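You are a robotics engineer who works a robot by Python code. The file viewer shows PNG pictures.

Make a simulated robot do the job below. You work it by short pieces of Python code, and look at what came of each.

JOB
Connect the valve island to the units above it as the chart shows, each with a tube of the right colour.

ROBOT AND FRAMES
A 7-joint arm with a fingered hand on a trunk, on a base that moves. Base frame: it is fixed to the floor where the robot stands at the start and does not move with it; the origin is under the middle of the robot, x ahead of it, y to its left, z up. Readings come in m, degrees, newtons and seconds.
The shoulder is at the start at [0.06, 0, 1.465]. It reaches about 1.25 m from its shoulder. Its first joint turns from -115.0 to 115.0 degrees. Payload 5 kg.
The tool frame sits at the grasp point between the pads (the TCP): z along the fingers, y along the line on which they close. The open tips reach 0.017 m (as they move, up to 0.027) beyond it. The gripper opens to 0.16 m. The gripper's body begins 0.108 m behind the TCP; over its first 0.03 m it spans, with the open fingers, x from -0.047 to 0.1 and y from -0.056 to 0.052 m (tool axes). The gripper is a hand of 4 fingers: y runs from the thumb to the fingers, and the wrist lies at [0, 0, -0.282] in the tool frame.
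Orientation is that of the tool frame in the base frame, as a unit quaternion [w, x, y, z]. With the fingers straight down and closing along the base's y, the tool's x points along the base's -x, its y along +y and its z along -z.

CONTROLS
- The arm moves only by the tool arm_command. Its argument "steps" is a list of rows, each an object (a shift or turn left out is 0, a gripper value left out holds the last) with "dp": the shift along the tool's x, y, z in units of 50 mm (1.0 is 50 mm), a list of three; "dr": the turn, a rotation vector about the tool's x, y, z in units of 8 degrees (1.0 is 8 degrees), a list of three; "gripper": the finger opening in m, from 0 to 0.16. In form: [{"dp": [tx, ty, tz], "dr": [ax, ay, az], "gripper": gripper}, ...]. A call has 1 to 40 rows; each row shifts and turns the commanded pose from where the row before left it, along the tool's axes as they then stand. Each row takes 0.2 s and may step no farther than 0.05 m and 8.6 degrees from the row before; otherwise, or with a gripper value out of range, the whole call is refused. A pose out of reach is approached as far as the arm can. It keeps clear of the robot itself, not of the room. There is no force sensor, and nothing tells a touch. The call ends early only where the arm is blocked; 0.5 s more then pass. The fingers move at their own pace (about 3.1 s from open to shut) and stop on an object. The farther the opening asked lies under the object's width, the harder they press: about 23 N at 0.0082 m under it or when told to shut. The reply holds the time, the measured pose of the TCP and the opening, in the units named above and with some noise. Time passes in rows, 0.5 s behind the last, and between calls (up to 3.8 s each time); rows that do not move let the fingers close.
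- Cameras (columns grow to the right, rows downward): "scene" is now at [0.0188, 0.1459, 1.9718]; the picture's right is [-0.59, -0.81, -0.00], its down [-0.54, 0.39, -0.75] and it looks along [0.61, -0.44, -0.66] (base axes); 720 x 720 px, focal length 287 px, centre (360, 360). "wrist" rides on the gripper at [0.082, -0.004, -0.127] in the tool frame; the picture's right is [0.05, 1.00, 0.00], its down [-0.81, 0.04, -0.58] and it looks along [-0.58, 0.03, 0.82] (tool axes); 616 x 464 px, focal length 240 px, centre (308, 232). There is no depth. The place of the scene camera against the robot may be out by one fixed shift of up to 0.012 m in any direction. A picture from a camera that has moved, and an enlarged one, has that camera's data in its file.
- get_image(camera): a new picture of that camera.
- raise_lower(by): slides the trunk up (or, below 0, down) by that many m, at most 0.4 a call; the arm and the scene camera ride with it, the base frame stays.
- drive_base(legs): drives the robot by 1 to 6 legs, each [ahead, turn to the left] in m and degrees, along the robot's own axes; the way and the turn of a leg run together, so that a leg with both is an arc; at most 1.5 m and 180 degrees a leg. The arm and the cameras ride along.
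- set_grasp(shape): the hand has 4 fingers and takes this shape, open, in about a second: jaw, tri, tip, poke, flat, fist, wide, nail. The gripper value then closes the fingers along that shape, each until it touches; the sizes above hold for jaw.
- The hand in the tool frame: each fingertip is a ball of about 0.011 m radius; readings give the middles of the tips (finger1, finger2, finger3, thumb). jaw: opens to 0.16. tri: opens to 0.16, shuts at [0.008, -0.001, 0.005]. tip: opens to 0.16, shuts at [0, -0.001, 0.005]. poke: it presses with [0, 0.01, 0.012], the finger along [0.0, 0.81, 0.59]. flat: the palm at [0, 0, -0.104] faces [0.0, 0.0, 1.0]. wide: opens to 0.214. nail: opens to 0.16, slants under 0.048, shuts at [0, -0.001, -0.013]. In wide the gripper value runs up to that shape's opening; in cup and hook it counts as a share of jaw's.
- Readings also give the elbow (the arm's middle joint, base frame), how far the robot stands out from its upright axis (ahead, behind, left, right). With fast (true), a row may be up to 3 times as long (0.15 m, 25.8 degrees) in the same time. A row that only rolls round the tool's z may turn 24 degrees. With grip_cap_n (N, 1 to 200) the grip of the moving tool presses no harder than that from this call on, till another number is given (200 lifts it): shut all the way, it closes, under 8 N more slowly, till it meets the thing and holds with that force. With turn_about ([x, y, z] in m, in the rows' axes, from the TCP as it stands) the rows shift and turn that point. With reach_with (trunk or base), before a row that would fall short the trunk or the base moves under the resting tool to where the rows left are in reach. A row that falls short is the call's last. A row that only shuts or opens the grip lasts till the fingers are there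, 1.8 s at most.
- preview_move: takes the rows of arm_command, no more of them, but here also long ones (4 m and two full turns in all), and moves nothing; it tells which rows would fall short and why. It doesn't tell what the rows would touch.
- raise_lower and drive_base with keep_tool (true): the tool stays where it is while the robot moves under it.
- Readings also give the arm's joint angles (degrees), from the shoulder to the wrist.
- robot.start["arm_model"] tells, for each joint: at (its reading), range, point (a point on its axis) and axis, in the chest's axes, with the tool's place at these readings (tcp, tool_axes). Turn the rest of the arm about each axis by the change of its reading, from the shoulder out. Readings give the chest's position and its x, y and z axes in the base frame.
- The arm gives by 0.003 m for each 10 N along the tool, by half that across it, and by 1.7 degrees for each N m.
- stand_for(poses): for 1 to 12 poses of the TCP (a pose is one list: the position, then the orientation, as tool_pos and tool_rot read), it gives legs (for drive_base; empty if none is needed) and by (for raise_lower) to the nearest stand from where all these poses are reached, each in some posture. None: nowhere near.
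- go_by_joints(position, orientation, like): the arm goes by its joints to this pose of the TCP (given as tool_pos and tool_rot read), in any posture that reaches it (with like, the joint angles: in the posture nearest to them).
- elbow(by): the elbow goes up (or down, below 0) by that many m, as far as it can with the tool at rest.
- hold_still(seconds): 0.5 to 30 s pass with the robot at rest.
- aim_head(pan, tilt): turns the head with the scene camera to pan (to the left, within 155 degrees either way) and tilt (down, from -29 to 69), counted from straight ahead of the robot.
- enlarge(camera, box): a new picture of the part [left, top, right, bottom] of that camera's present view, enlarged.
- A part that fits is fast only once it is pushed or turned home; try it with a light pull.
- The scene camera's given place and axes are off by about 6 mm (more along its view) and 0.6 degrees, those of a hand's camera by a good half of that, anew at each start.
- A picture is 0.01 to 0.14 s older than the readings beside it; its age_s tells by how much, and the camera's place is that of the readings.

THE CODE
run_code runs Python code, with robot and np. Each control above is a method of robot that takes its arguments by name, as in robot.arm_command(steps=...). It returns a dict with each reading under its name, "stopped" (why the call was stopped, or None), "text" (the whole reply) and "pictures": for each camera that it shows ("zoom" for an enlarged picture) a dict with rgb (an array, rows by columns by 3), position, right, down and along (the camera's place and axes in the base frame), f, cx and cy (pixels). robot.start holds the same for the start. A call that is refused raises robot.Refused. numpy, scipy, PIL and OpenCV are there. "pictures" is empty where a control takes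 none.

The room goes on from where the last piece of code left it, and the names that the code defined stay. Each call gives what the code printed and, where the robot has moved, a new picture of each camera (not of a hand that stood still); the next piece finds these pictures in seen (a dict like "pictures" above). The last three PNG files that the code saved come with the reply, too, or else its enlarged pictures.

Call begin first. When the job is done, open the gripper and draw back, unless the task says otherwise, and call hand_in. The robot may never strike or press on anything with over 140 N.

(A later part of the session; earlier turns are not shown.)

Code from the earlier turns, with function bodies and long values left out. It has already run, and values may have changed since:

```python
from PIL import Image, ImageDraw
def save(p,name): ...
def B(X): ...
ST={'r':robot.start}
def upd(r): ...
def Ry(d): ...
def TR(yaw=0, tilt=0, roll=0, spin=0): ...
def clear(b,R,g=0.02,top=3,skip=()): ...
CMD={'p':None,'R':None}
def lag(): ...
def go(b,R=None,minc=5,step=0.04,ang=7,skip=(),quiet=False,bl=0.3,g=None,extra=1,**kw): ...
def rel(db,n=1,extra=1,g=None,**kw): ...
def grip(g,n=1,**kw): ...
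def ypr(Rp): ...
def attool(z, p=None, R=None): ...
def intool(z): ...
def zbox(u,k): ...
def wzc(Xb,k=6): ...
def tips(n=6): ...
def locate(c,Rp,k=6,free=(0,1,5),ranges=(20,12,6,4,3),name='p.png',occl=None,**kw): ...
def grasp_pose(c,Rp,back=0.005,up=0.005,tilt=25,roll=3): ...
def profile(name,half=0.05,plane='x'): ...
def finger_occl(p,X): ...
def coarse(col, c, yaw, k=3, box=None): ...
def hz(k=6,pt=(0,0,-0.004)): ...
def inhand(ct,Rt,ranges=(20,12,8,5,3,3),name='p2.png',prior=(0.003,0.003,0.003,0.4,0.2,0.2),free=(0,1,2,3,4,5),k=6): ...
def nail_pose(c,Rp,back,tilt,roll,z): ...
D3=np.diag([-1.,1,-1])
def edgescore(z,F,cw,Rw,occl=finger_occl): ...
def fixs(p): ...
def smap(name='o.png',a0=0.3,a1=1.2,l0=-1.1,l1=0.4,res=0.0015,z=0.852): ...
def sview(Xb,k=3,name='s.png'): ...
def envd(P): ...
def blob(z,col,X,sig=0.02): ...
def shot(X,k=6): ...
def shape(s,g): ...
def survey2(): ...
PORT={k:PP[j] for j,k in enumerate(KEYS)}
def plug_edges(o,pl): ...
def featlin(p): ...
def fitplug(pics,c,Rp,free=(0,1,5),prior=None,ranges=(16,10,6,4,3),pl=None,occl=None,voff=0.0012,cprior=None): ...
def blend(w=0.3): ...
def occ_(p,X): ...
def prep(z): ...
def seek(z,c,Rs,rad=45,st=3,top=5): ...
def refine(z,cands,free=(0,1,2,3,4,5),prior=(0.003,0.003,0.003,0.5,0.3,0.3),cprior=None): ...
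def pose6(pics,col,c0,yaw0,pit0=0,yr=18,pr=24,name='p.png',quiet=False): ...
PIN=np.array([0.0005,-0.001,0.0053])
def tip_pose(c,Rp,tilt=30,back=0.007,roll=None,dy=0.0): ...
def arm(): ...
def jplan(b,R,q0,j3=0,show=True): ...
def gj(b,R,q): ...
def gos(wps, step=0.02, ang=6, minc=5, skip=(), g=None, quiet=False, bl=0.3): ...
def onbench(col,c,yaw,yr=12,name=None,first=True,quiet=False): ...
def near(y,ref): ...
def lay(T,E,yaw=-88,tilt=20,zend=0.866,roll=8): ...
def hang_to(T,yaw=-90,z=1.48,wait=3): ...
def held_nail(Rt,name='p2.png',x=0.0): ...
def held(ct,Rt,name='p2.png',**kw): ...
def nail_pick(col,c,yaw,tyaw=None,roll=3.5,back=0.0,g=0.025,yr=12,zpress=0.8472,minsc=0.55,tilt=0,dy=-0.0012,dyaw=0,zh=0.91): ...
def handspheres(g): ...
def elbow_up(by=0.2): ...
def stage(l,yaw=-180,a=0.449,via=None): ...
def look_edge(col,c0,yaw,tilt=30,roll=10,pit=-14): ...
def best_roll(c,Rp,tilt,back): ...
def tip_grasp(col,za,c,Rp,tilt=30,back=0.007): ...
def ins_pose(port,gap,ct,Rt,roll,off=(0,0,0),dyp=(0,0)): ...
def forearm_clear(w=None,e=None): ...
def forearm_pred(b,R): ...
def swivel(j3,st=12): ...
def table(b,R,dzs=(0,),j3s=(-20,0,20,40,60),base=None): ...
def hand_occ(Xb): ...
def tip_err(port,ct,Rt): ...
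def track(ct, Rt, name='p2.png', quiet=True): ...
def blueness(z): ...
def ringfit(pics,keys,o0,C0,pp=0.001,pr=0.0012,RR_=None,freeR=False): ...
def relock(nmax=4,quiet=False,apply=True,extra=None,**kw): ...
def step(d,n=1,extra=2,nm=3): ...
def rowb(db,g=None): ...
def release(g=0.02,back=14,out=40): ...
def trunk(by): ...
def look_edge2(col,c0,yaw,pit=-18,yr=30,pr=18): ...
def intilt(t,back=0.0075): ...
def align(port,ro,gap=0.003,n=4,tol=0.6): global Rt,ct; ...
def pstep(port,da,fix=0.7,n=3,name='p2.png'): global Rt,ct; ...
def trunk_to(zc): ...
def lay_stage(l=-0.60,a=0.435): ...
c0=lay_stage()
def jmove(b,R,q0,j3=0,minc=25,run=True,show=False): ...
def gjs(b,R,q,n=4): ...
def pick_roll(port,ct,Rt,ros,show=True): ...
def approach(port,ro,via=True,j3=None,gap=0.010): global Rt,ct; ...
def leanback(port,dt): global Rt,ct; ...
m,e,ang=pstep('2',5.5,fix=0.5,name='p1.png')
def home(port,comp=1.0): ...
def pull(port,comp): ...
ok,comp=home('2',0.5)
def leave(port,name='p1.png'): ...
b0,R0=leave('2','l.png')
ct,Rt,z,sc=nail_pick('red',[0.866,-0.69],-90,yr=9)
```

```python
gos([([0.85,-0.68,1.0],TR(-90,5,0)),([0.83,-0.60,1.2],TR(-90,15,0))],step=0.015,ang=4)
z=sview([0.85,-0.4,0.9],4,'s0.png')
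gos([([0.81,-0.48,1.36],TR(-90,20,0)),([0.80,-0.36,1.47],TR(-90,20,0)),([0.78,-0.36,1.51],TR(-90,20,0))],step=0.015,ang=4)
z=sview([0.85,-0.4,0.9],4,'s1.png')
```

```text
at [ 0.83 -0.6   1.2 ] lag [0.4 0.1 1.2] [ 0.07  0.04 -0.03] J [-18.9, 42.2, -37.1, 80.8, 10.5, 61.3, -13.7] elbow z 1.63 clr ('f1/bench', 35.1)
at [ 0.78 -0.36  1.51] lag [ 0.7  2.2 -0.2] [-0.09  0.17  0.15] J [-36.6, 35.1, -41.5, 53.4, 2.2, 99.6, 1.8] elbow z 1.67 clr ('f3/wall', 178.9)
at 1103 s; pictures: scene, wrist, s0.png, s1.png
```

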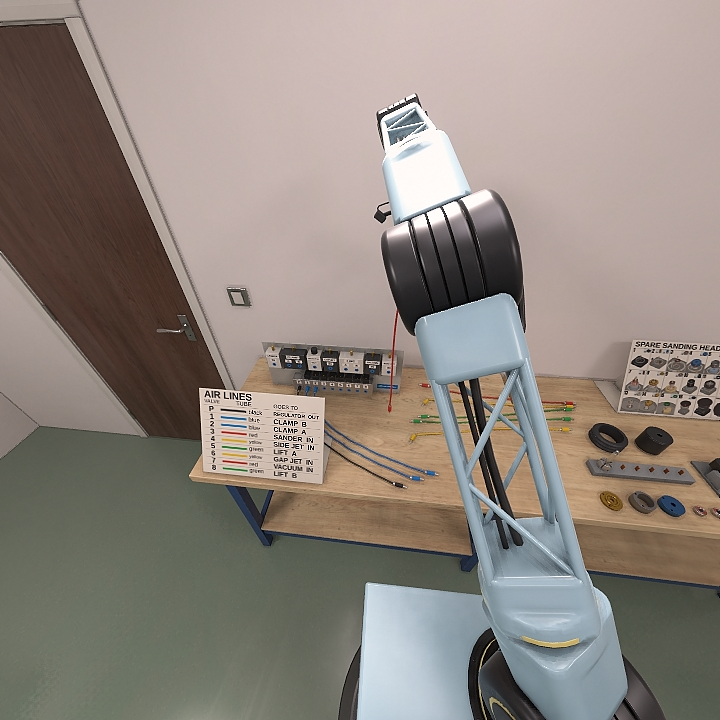

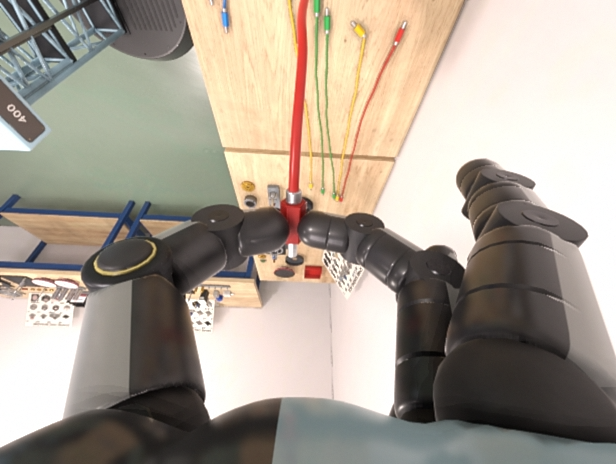

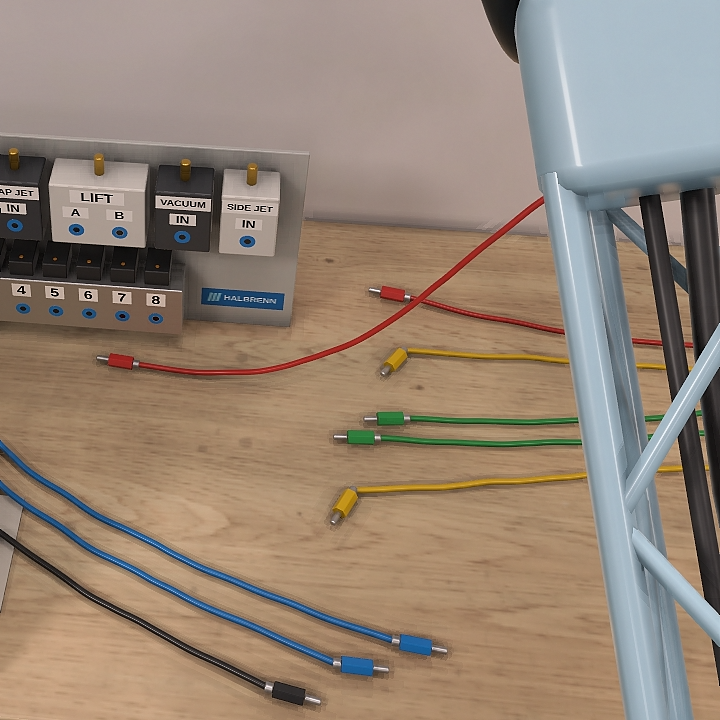

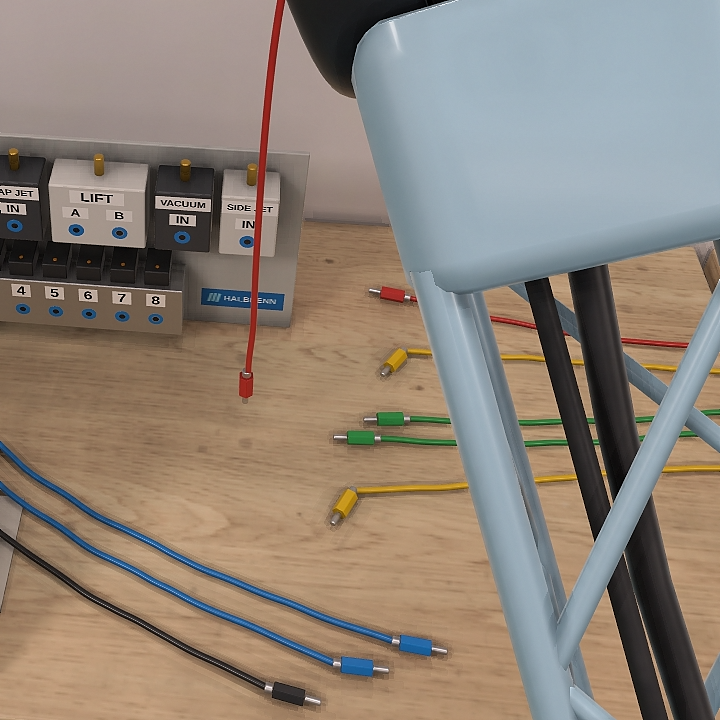

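```python
def lay_stage(y0,l=-0.62,a=0.437):
    gos([([0.64,-0.915,1.49],TR(y0+10,0,0))],step=0.012,ang=4,quiet=True);upd(robot.hold_still(seconds=3))
    gos([([0.64,-0.88,1.43],TR(y0+15,0,0)),([0.63,-0.76,1.30],TR(y0+15,0,0)),([0.60,l-0.06,1.16],TR(y0+10,0,0)),([0.52,l-0.01,1.0],TR(y0,0,0)),([a+0.015,l,0.90],TR(y0,0,0)),([a,l,0.858],TR(y0,0,0))],step=0.02,ang=5,minc=1)
    if np.linalg.norm(lag()[0])>5: raise Exception('lag')
    grip(0.03,1,grip_cap_n=200);rel([0,0,0.07],n=3,extra=0)
    return np.array([a-0.002,l,0.842])
gos([([0.70,-0.62,1.50],TR(-120,5,0))],step=0.012,ang=4,quiet=True)
elbow_up(0.15)
c0=lay_stage(-180)
za,c,Rp,s=look_edge2('red',c0,-180,-16,yr=36,pr=18)
arm()
```

```text
elbow None [-18.3, 21.7, -42.5, 72.9, 9.3, 91.5, 8.9] [ 0.277  -0.445   1.7312] [ 0.5 -0.2 -0.5]
Traceback (most recent call last):
  File "code147", line 9, in <module>
    c0=lay_stage(-180)
  File "code147", line 3, in lay_stage
    gos([([0.64,-0.88,1.43],TR(y0+15,0,0)),([0.63,-0.76,1.30],TR(y0+15,0,0)),([0.60,l-0.06,1.16],TR(y0+10,0,0)),([0.52,l-0.01,1.0],TR(y0,0,0)),([a+0.015,l,0.90],TR(y0,0,0)),([a,l,0.858],TR(y0,0,0))],step=0.02,ang=5,minc=1)
    ~~~^^^^^^^^^^^^^^^^^^^^^^^^^^^^^^^^^^^^^^^^^^^^^^^^^^^^^^^^^^^^^^^^^^^^^^^^^^^^^^^^^^^^^^^^^^^^^^^^^^^^^^^^^^^^^^^^^^^^^^^^^^^^^^^^^^^^^^^^^^^^^^^^^^^^^^^^^^^^^^^^^^^^^^^^^^^^^^^^^^^^^^^^^^^^^^^^^^^^^^^^^^^^^^^^^^^^^^^
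  File "code64", line 6, in gos
    if w[1]<minc: raise Exception('clearance %s'%(w,))
                  ^^^^^^^^^^^^^^^^^^^^^^^^^^^^^^^^^^^^
Exception: clearance ('f1/bench', -0.0)
at 1120 s; pictures: scene, wrist
```

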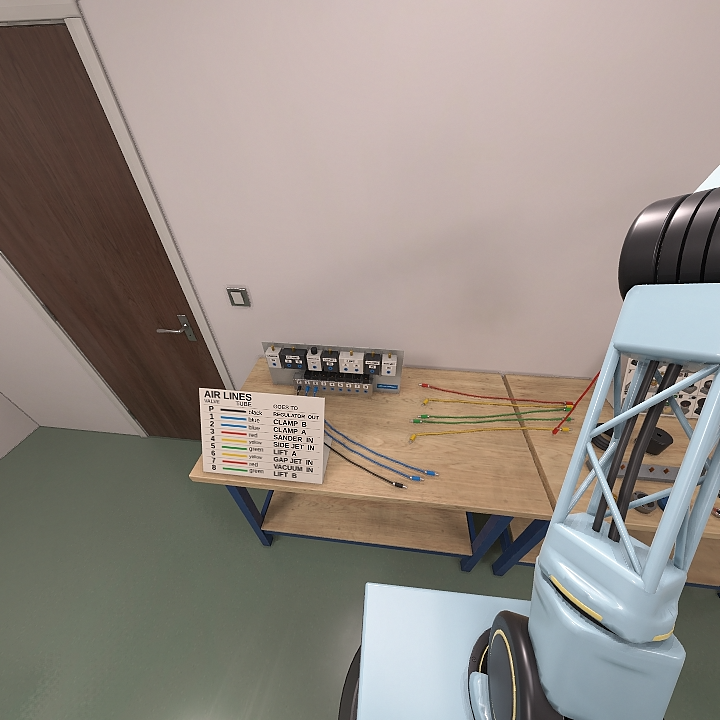

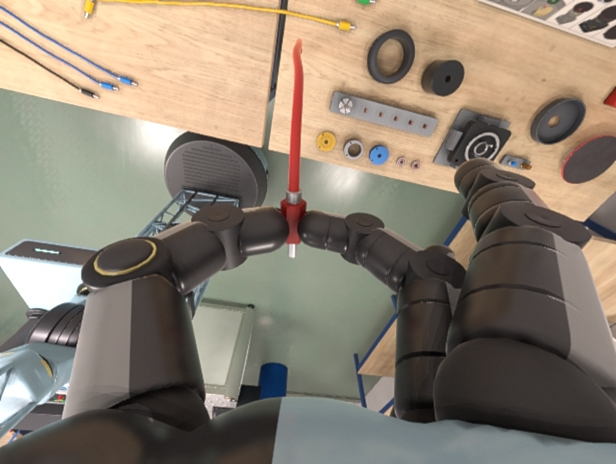

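```python
def lay_stage(y0,l=-0.62,a=0.437,start=True):
    if start: gos([([0.64,-0.915,1.49],TR(y0+10,0,0))],step=0.012,ang=4,quiet=True);upd(robot.hold_still(seconds=3))
    gos([([0.64,-0.88,1.43],TR(y0+15,0,0)),([0.63,-0.76,1.30],TR(y0+15,0,0)),([0.60,l-0.06,1.16],TR(y0+10,0,0)),([0.52,l-0.01,1.0],TR(y0,0,3)),([a+0.015,l,0.90],TR(y0,0,7)),([a,l,0.858],TR(y0,0,8))],step=0.02,ang=5,minc=1)
    if np.linalg.norm(lag()[0])>5: raise Exception('lag')
    grip(0.03,1,grip_cap_n=200);rel([0,0,0.07],n=3,extra=0)
    return np.array([a-0.002,l,0.842])
c0=lay_stage(-180,start=False)
za,c,Rp,s=look_edge2('red',c0,-180,-16,yr=36,pr=18)
arm()
```

```text
at [ 0.437 -0.62   0.858] lag [ 0.5 -2.9  0.8] [0.1  0.17 0.04] J [19.3, 45.5, 3.8, 140.5, 52.9, -13.0, 22.0] elbow z 1.60 clr ('f1/bench', 10.3)
  view [ 0.4401 -0.6222  0.8443] [-151.   -12.8   -0.2] score 0.88
pose [ 0.4401 -0.6222  0.8443] [-151.   -12.8   -0.2]
J [3.9, 35.9, -14.1, 141.6, 59.8, 3.9, 16.1] elbow [ 0.3926 -0.5151  1.6581]
at 1140 s; pictures: scene, wrist, p0.png
```

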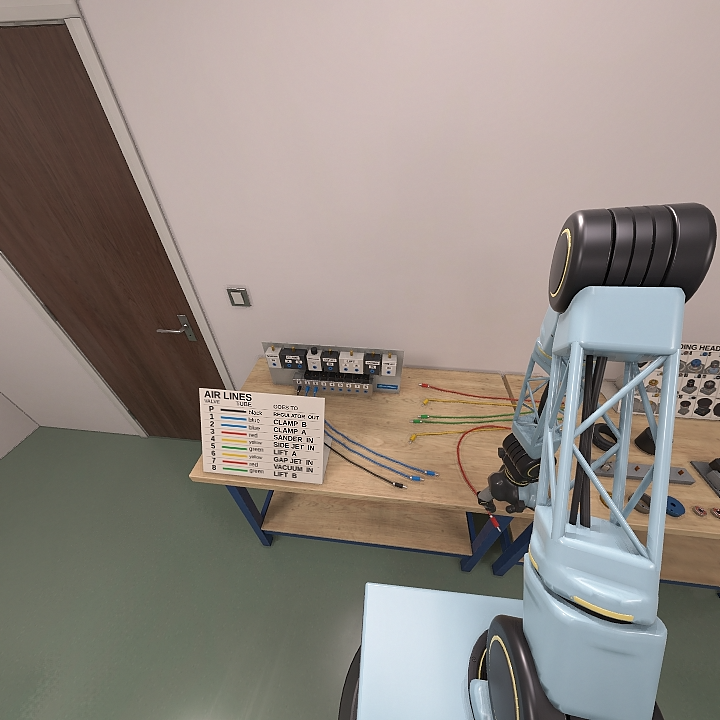

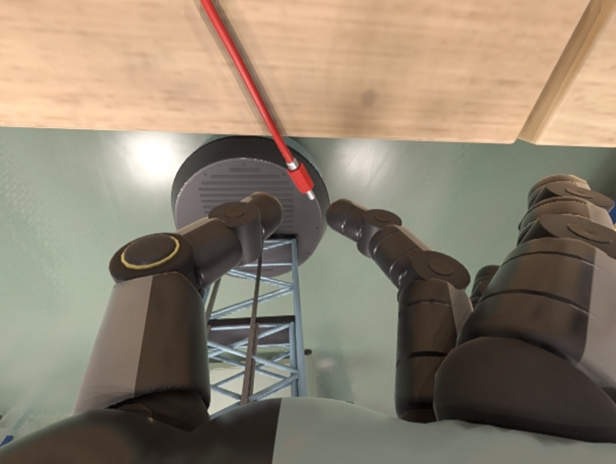

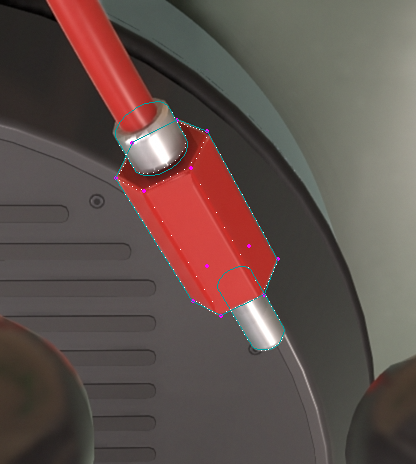

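```python
ct,Rt,z,sc=tip_grasp('red',za,c,Rp,tilt=33,back=0.007)
rel([0.02,-0.01,0.10],n=5);arm()
```

```text
plug [ 0.44   -0.623   0.8452] [-151.1  -13.1    1.5] score 0.84 roll 30
before closing [-7.8 -0.  -0.3] score 0.84
opening 0.0098 0.0085
held rel [ -1.6 -31.6  26.3] pinch in plug [-8.3 -0.6  0.3] world [ 0.4389 -0.624   0.8803] [-153.   -12.6   56.7] score 0.72
J [-49.8, 53.7, -56.4, 136.6, 29.5, 20.6, 49.1] elbow [ 0.359  -0.1877  1.5575]
at 1147 s; pictures: scene, wrist, p0.png, p1.png, p2.png
```

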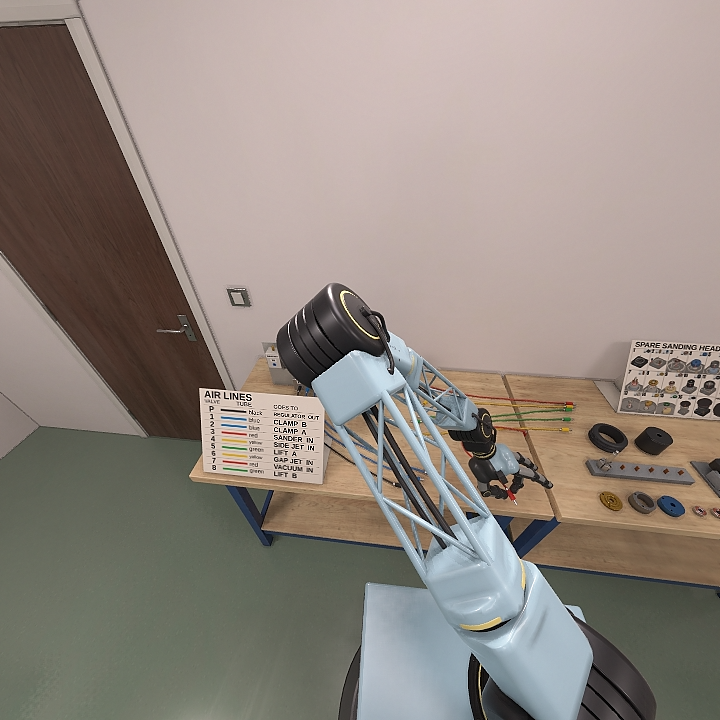

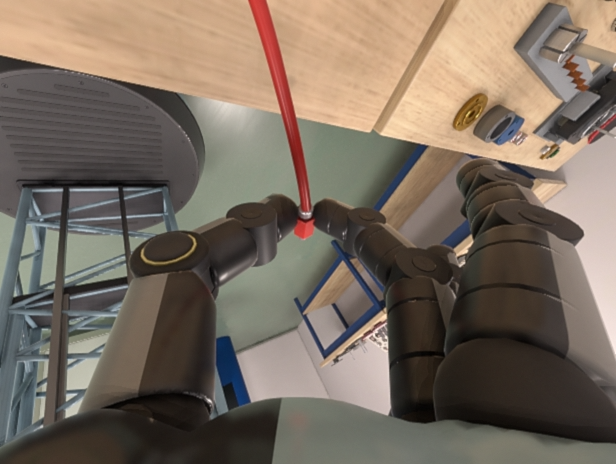

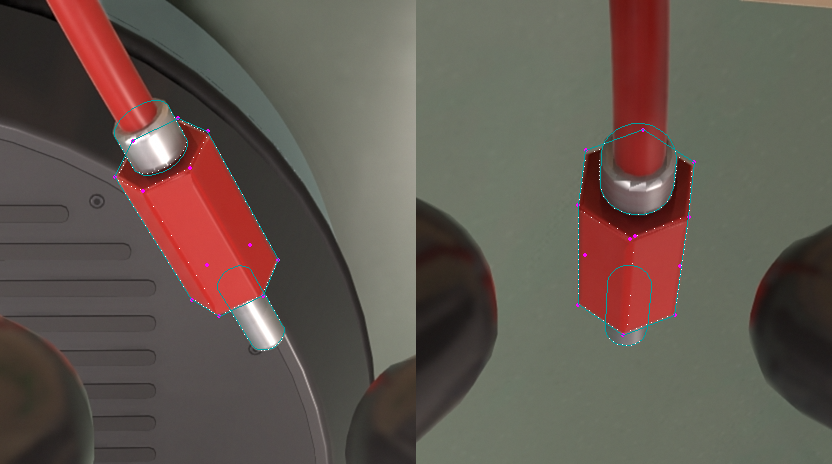

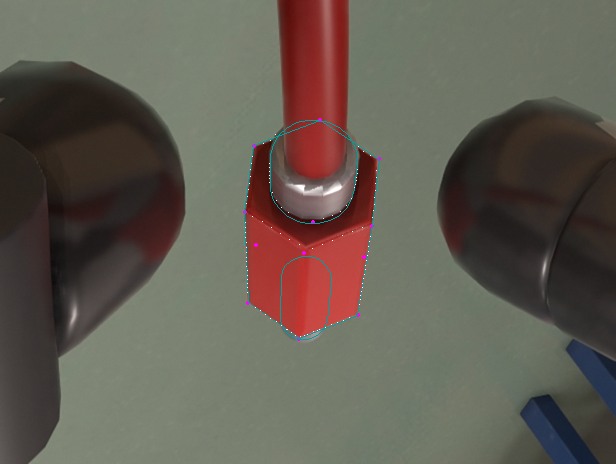

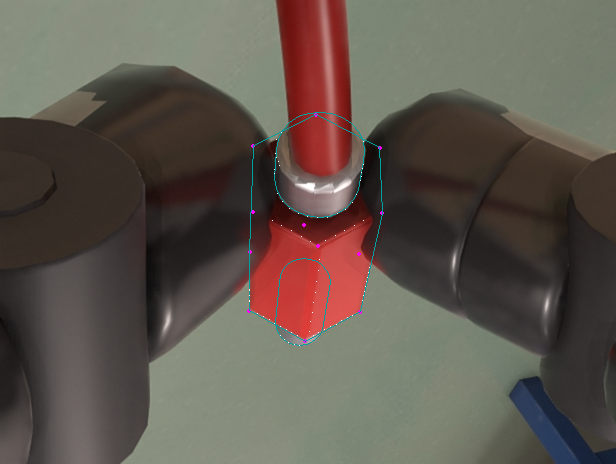

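```python
def hang_first(far=(0.70,-0.90)):
    gos([([0.52,-0.68,1.12],TR(-130,12,3)),([0.5*(0.54+far[0]),-0.80,1.33],TR(-90,22,0))],step=0.02,ang=6,quiet=True)
    if ST['r']['joint angles'][5]<0: arm();raise Exception('wrist flipped')
    elbow_up(0.2)
    gos([([far[0],far[1]-0.02,1.50],TR(-70,35,0))],step=0.012,ang=4,quiet=True)
def lay_first(T):
    global ct,Rt
    gos([([T[0],T[1],1.49],TR(-18,35,0))],step=0.012,ang=4)
    upd(robot.hold_still(seconds=3))
    c_,R_=intilt(-ypr(D3@Rt)[1]-4,-(Rt.T@(PIN-ct))[0])
    ct,Rt,z,sc=held(c_,R_,'p2.png',pr=6,yr=4,rr=(-10,0,10),rad=30)
    t=-ypr(D3@Rt)[1];T=np.array(T);E=np.array([0.78,T[1]+0.23]);w=lambda f,z:[*(T+(E-T)*f),z]
    gos([(w(0,1.46),TR(-15,33,0)),(w(0.18,1.40),TR(-10,30,3)),(w(0.53,1.30),TR(-5,t,10)),(w(1,1.15),TR(0,t,15))],step=0.015,ang=4)
    trunk_to(1.11)
hang_first()
lay_first((0.71,-0.565))
ct,Rt,z,sc=track(ct,Rt,'p2.png',quiet=False)
print(pick_roll('3',ct,Rt,range(40,54,2)))
```

```text
elbow None [-12.6, 16.9, -41.2, 102.6, -10.7, 55.5, -19.7] [ 0.2435 -0.4733  1.7476] [ 1.1 -0.2 -0.5]
at [ 0.71  -0.565  1.49 ] lag [-0.4  1.5  0.3] [ 0.06 -0.19 -0.29] J [-17.5, -1.6, -21.1, 104.4, -13.5, 43.7, -67.5] elbow z 1.78 clr ('f3/wall', 304.5)
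held rel [ -1.8 -27.   25.6] pinch in plug [-8.5 -0.3  0.6] world [ 0.7203 -0.5687  1.4862] [-19.7   8.   26.7] score 0.74
at [ 0.78  -0.335  1.15 ] lag [-0.2  1.9  0.6] [-0.03 -0.02 -0.14] J [-6.7, 25.7, 1.0, 113.3, 37.8, 14.5, -112.4] elbow z 1.71 clr ('f3/nip', 119.9)
trunk None chest z 1.110 lag [ 0.4 -0.4  1.1]
J [-19.6, 15.1, -14.1, 104.8, 23.9, 33.4, -95.4] elbow [ 0.23   -0.4368  1.5827]
held rel [ -2.  -27.   25.4] pinch [-8.6 -0.3  0.7] score 0.71
40 [('f3/valves', -4.1), ('f3/units', 4.6)] [('f3/valves', 18.0)]
42 [('f3/valves', -1.9), ('f3/units', 3.5)] [('f3/valves', 18.6)]
44 [('f3/valves', 0.2), ('f3/units', 2.3)] [('f3/valves', 19.3)]
46 [('f3/units', 1.3), ('f3/valves', 2.2)] [('th/bench', 18.0)]
48 [('f3/units', 0.3), ('f3/valves', 4.2)] [('th/bench', 15.8)]
50 [('f3/units', -0.5), ('f3/valves', 6.0)] [('th/bench', 13.1)]
52 [('f3/units', -1.1), ('f3/valves', 7.7)] [('th/bench', 10.5)]
(46, 1.3)
at 1179 s; pictures: scene, wrist, p2.png
```

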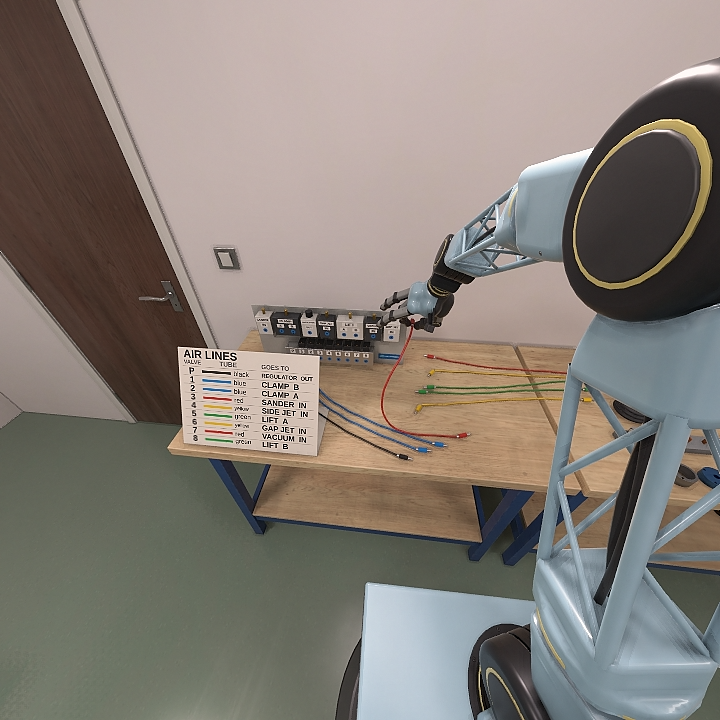

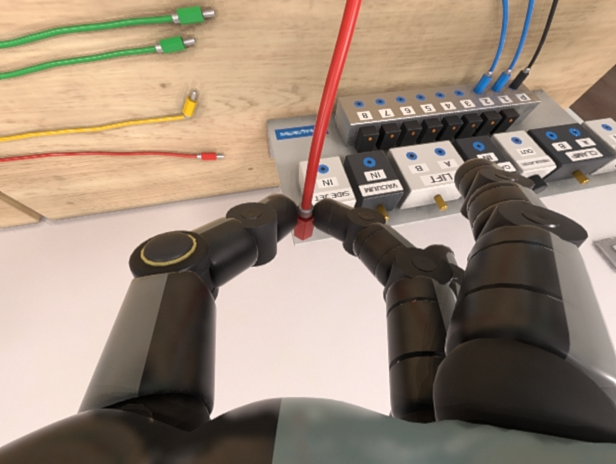

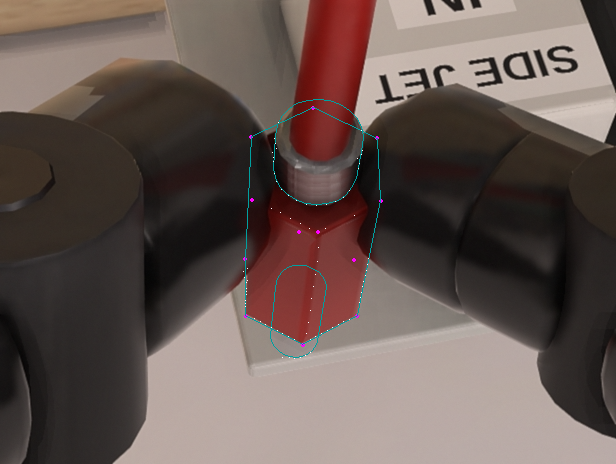

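```python
RO=48
approach('3',RO,j3=None)
ok=align('3',RO,n=5)
```

```text
at [ 0.825  -0.1     0.9674] lag [ 0.4 -0.1 -1.2] [-0.04 -0.23  0.03] J [3.4, 41.8, 26.8, 103.8, 104.1, 17.0, -166.7] elbow z 1.46 clr ('f3/units', 31.2)
rings {'LA': 60, 'LB': 60, '5': 38, '4': 39, '3': 60, '2': 21, '1': 21, 'P': 13} hand off by [ 0.3 -1.6 -1.4] [-0.02 -0.16 -0.  ] dR -0.01
held rel [ -1.9 -26.9  24.2] pinch [-8.5 -0.4  0.6] score 0.78
(('chart', 80.6), array([ -11.,   50.,   17.,   95.,  116.,   18., -172.]))
at [ 0.8461 -0.0081  0.8973] lag [-0.7  0.  -0.1] [-0.13  0.37  0.09] J [-18.6, 48.7, 6.6, 94.6, 113.5, 23.8, -163.7] clr ('f3/units', 14.8)
align 3 dev [-1.8  0.3 -0.3] tip [-11.59   1.02  -0.93] [ 0.9 -0.6] rel [ -1.6 -27.7  24.5] sc 0.79 ('chart', 77.4)
align 3 dev [ 0.4  0.2 -0. ] tip [-2.28  0.44 -0.14] [ 1.1 -0.7] rel [ -1.5 -27.8  24.7] sc 0.79 ('chart', 81.8)
at 1188 s; pictures: scene, wrist, p2.png
```

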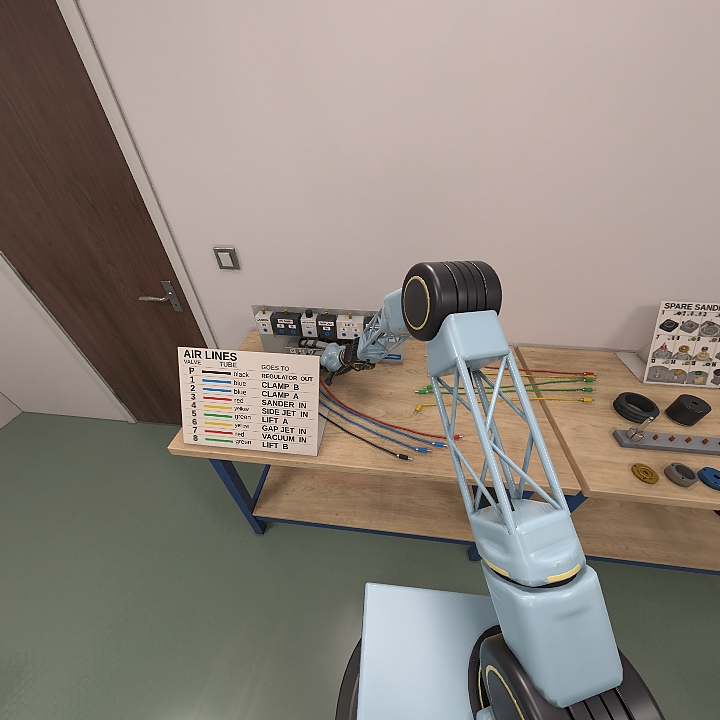

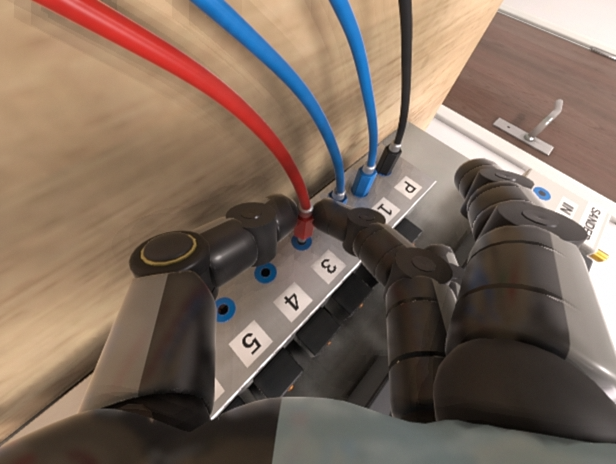

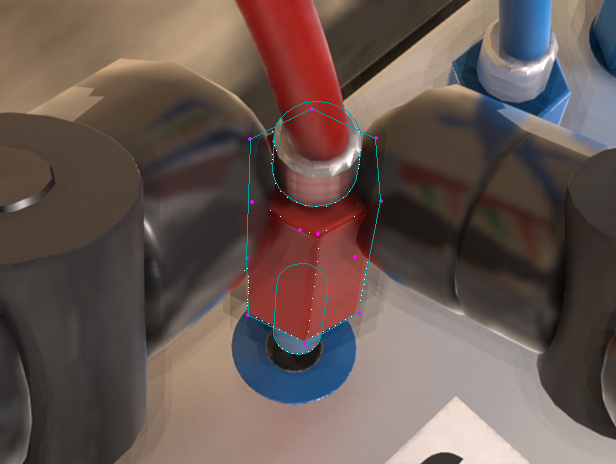

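```python
def insert(port,lean=0):
    e,ang=tip_err(port,ct,Rt);da=4.2-e[0]
    m,e,ang=pstep(port,da)
    if not(m>da-2 and e[0]>2 and np.abs(ang).max()<3.5): raise Exception('stem not entering')
    m,e,ang=pstep(port,5.5,fix=0.5,name='p1.png');comp=max(0.5,5.5-m)
    if m<2.5: raise Exception('stem sticks')
    if lean: leanback(port,lean)
    ok,comp=home(port,comp)
    if not ok: raise Exception('not home')
    if not pull(port,comp): raise Exception('pull failed')
    print('LATCHED',port)
insert('3',lean=3)
```

```text
push 6.5 dev [-0.4  0.3 -0.5] tip [ 3.51  0.02 -0.01] [ 0.8 -0.3] rel [ -1.4 -27.5  24.8] pinch [-8.7 -0.3  0.6] sc 0.76 op 0.0084
push 5.5 dev [-1.3  0.  -0.3] tip [ 7.29 -0.4   0.12] [0.1 0.3] rel [ -1.3 -26.5  24. ] pinch [-8.3 -0.3  0.5] sc 0.71 op 0.0085
lean 3 dev [0.6 0.5 0. ] tip (array([ 7.54, -0.42,  0.2 ]), array([-0.5,  0.4])) rel [ -2.  -29.   24.3] sc 0.72 [('f3/units', 6.1), ('f3/valves', 7.1)]
push 3.0 dev [-1.9 -0.5  0.1] tip [ 8.29 -0.42  0.18] [0.2 0.2] rel [ -1.6 -29.5  24.6] pinch [-7.7 -0.3  0.3] sc 0.73 op 0.0085
push 3.0 dev [-1.7  0.3 -0.2] tip [ 9.19 -0.46  0.17] [-0.2  0.4] rel [ -1.9 -29.   24.2] pinch [-7.3 -0.4  0.2] sc 0.72 op 0.0086
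push 3.0 dev [ 0.9 -0.1  0.5] tip [12.8  -0.48  0.35] [ 0.2 -0.1] rel [ -1.9 -29.8  25.2] pinch [-7.  -0.3  0.1] sc 0.73 op 0.0086
push 3.0 dev [-2.5  0.4 -0.2] tip [12.8  -0.53  0.33] [-0.3  0. ] rel [ -2.1 -29.2  25. ] pinch [-6.6 -0.3 -0.1] sc 0.74 op 0.0086
push 3.0 dev [-2.4  0.3 -0.4] tip [13.16 -0.43  0.29] [-0.4  0.2] rel [ -2.1 -28.8  24.7] pinch [-6.3 -0.6 -0.3] sc 0.73 op 0.0103
home False compression 9.0 [-0.0301, 0.0947, 0.0045] [('f3/units', 0.5), ('f3/valves', 4.6)]
Traceback (most recent call last):
  File "code152", line 12, in <module>
    insert('3',lean=3)
    ~~~~~~^^^^^^^^^^^^
  File "code152", line 9, in insert
    if not ok: raise Exception('not home')
               ^^^^^^^^^^^^^^^^^^^^^^^^^^^
Exception: not home
at 1196 s; pictures: scene, wrist, p2.png, p1.png
```

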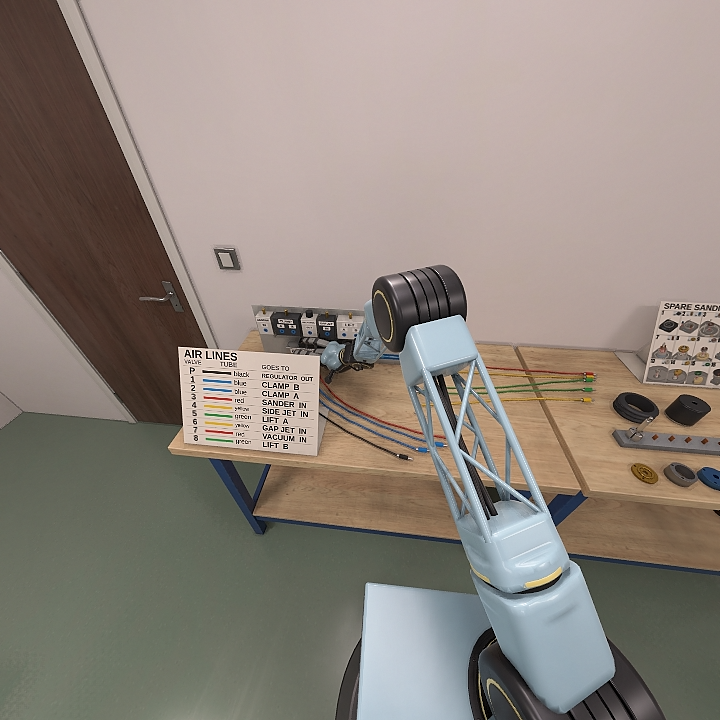

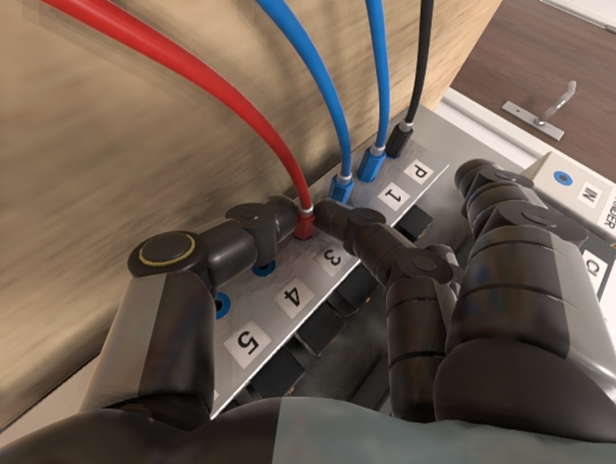

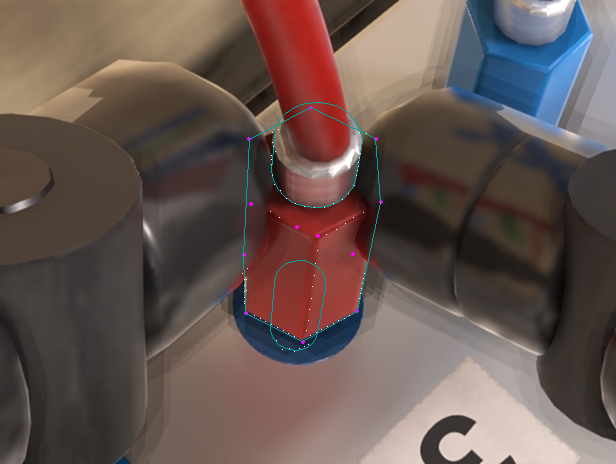

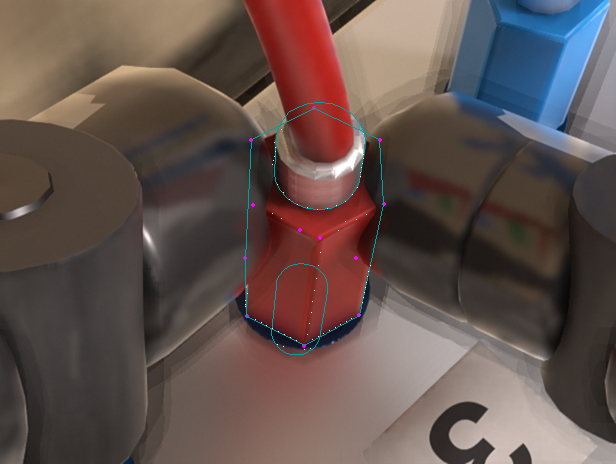

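```python
def home(port,comp=1.0):
    e,ang=tip_err(port,ct,Rt);ok=False;click=False
    for i in range(7):
        da=2.0 if click or e[0]>13 else 3.0
        m,e,ang=pstep(port,da,fix=0.3 if i==0 else 0,name='p1.png');c0=comp;comp+=da-m
        if click and m<0.9 and e[0]>11.5: ok=True;break
        if e[0]>13.8 and m<0.7 and comp>5: ok=True;break
        if m>0.75*da and c0>2 and e[0]>11: click=True
        if comp>8.5: break
    print('home',ok,'click',click,'compression %.1f'%comp,ST['r']['fingertips'][2],clear(B(CMD['p']),CMD['R'],0.012,2))
    return ok,comp
if pull('3',8.7):
    b0,R0=leave('3','p1.png')
```

```text
push -8.7 dev [ 7.8 -0.5  0.2] tip [12.19 -0.65  0.48] [ 0.2 -0.1] rel [ -1.9 -29.9  25.2] pinch [-6.2 -0.7 -0.5] sc 0.74 op 0.0102
push -3.0 dev [ 2.6 -0.2  0.2] tip [11.72 -0.72  0.51] [ 0.7 -0.5] rel [ -1.8 -30.6  25. ] pinch [-6.2 -0.7 -0.6] sc 0.76 op 0.0102
pull: hand moved 1.3 of 11.7
[[0.0301, 0.1206, -0.0121], [0.0001, 0.0201, 0.0057], [-0.03, 0.1249, -0.0146], [-0.0007, -0.0228, 0.0042]] (array([ 0.5, -0.9,  1.3]), array([ 0.15, -0.11,  0.1 ]))
rings {'4': 27, '3': 29, '5': 20, '2': 30, '1': 25, 'P': 22, '6': 12, 'GAP': 24} hand off by [-0.9 -0.4  0.3] [-0.01 -0.07  0.01] dR 0.03
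at 1201 s; pictures: scene, wrist, p2.png, p1.png
```

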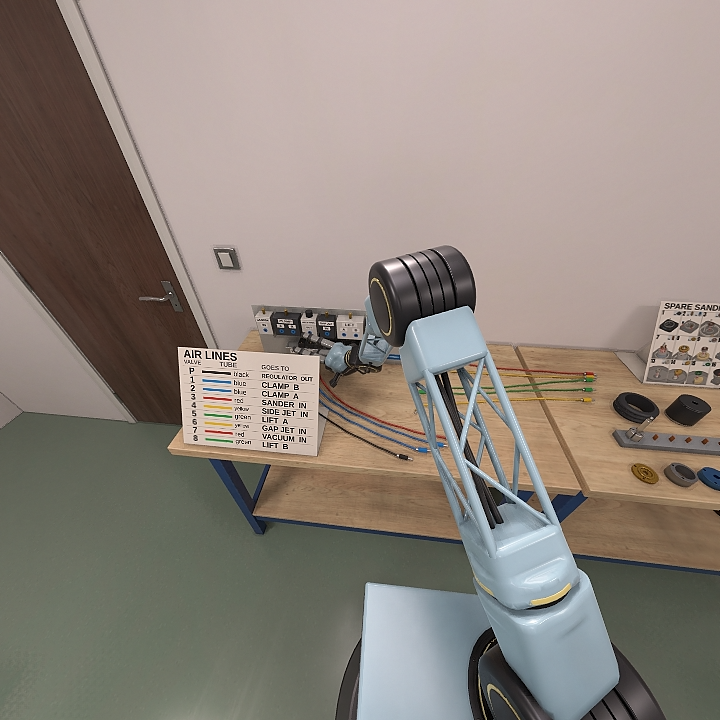

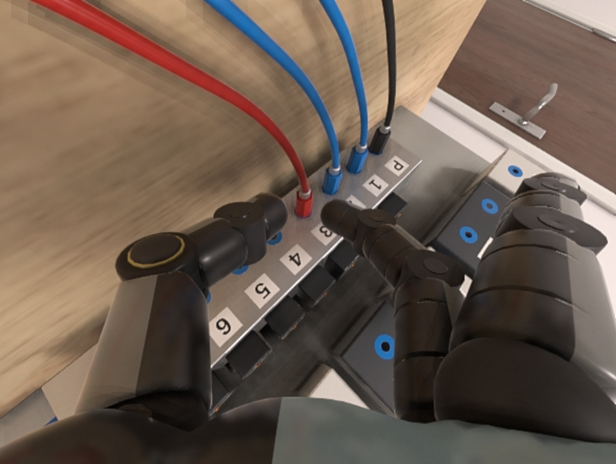

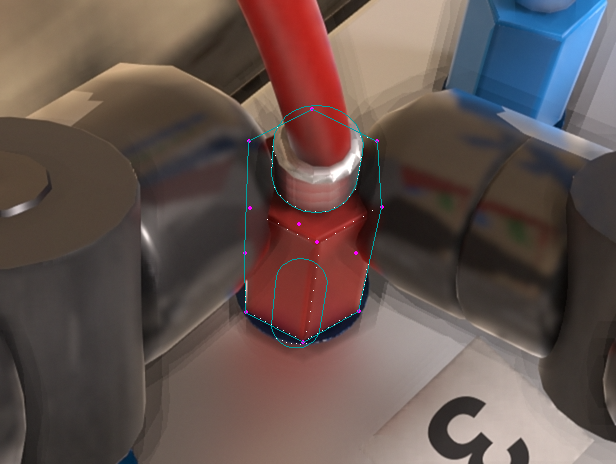

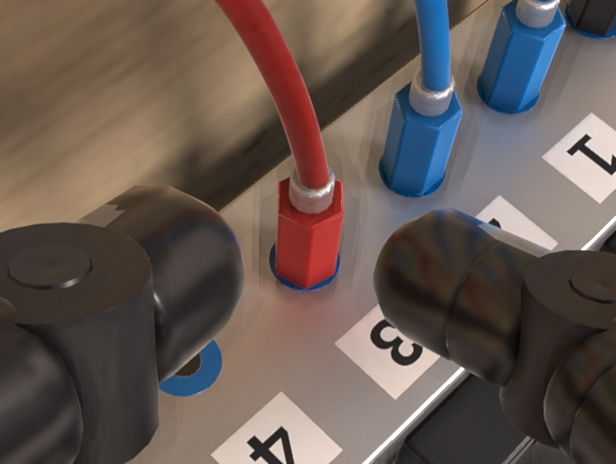

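```python
def retreat_lower(b0,R0):
    gos([(b0+np.array([-45,-70,80])/1000,R0),(np.array([0.80,b0[1]-0.16,1.04]),TR(0,22,25)),(np.array([0.76,min(-0.36,b0[1]-0.22),1.06]),TR(0,5,3))],quiet=True)
    trunk_to(1.28)
retreat_lower(b0,R0)
smap('o.png',0.42,1.1,-1.1,0.1,0.0013)
go([0.707,-0.386,0.95],TR(-30,0,3.5),step=0.03,quiet=True)
ct,Rt,z,sc=nail_pick('yellow',[0.707,-0.386],150,tyaw=-30,yr=18)
Image.open('o.png').save('p1.png')
```

```text
trunk None chest z 1.280 lag [ 0.8 -0.3 -0. ]
J [-33.4, 42.0, -34.2, 100.5, 36.4, 43.4, -108.4] elbow [ 0.3802 -0.3046  1.6258]
plug [ 0.7091 -0.3835  0.855 ] 152.0 score 0.85
plug [ 0.708  -0.3831  0.855 ] 152.1 score 0.80
down lag [-1.   0.6  3.4] opening 0.0084 0.0042
held rel [179.9   0.3   3.3] pinch in plug [ 1.4 -2.  -7.5] world [ 0.7087 -0.3848  0.8814] [152.    0.3  -0.2] score 0.62
at 1223 s; pictures: scene, wrist, p0.png, p2.png, p1.png
```

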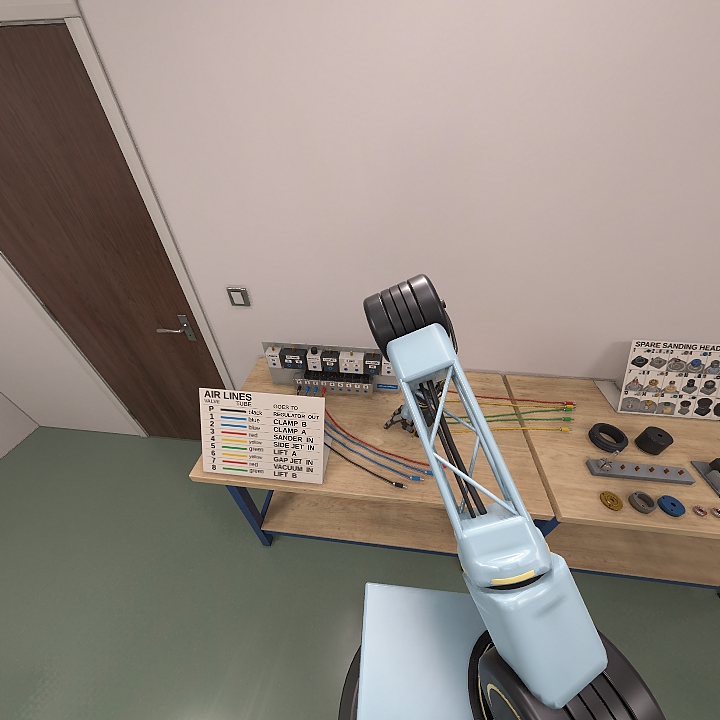

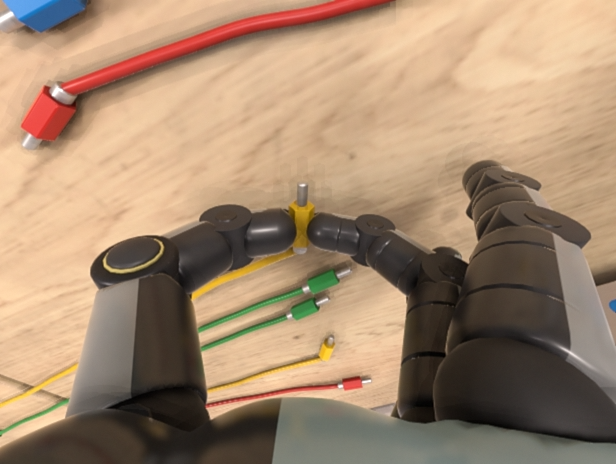

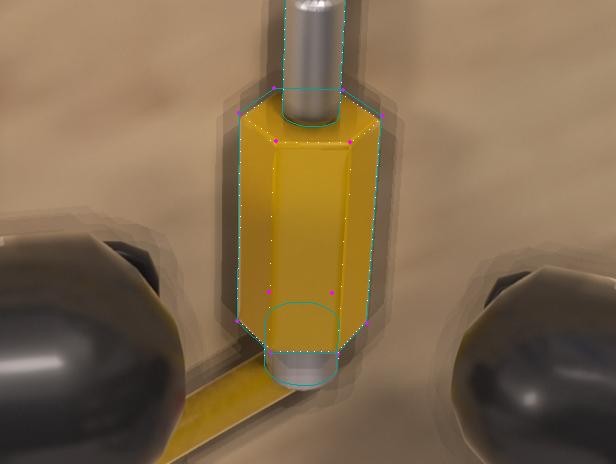

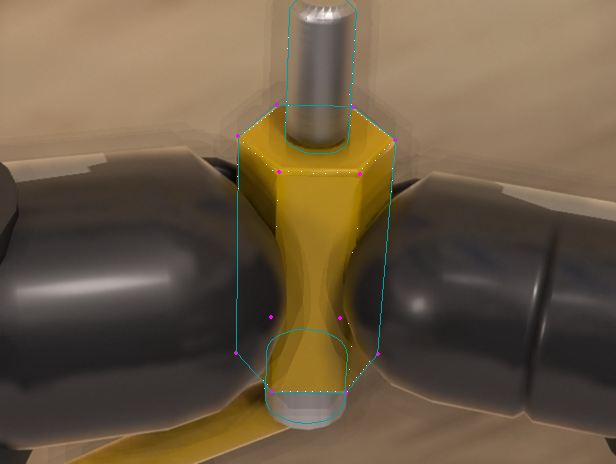

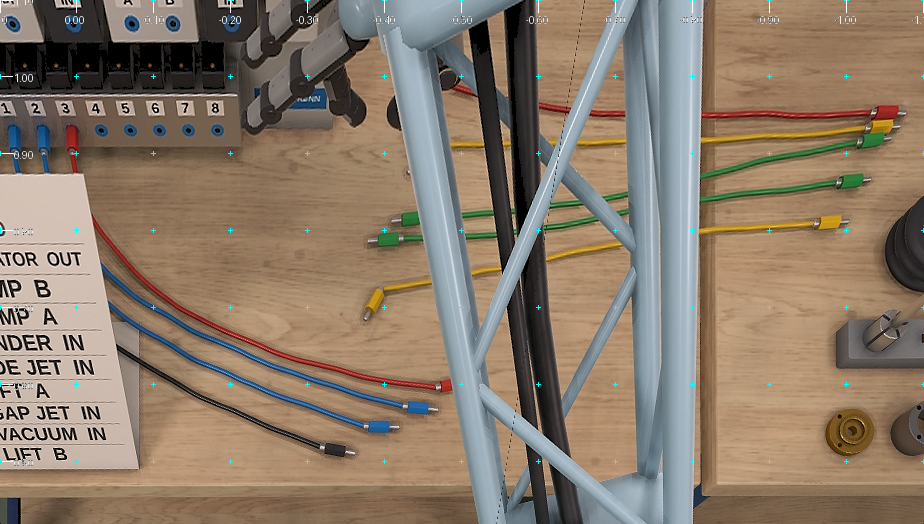

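```python
def drag_stage(col,pre,l=-0.62,a=0.437,y0=0):
    gos(pre+[([0.62,l-0.01,1.03],TR(y0-15,0,2)),([0.49,l,0.91],TR(y0,0,6)),([a,l,0.858],TR(y0,0,8))],step=0.015,ang=5,minc=1)
    if np.linalg.norm(lag()[0])>5: raise Exception('lag')
    save(hz(2),'p1.png')
    grip(0.03,1,grip_cap_n=200);rel([0,0,0.07],n=3,extra=0)
    c0=np.array([a-0.002,l,0.842])
    if y0==0: gos([([a+0.013,l,0.95],TR(-90,0,0)),([a+0.01,l,0.927],TR(-180,0,5))],step=0.03,ang=7.8,quiet=True)
    return look_edge2(col,c0,-180,-16,yr=36,pr=18)
za,c,Rp,s=drag_stage('yellow',[([0.715,-0.41,0.92],TR(-80,0,3)),([0.73,-0.47,1.0],TR(-78,0,0)),([0.74,-0.64,1.15],TR(-50,0,0))])
arm()
```

```text
at [ 0.437 -0.62   0.858] lag [-1.7 -1.1  2.7] [-0.15  0.17  0.06] J [33.9, 45.7, 8.5, 137.4, 38.6, 1.4, -155.5] elbow z 1.60 clr ('f3/bench', 12.2)
  view [ 0.4387 -0.6182  0.8448] [172.2 -12.  -18.4] score 0.88
pose [ 0.4387 -0.6182  0.8448] [172.2 -12.  -18.4]
J [-15.0, 41.0, -34.6, 141.4, 82.9, 17.0, -3.9] elbow [ 0.4138 -0.4142  1.6338]
at 1252 s; pictures: scene, wrist, p1.png, p0.png
```

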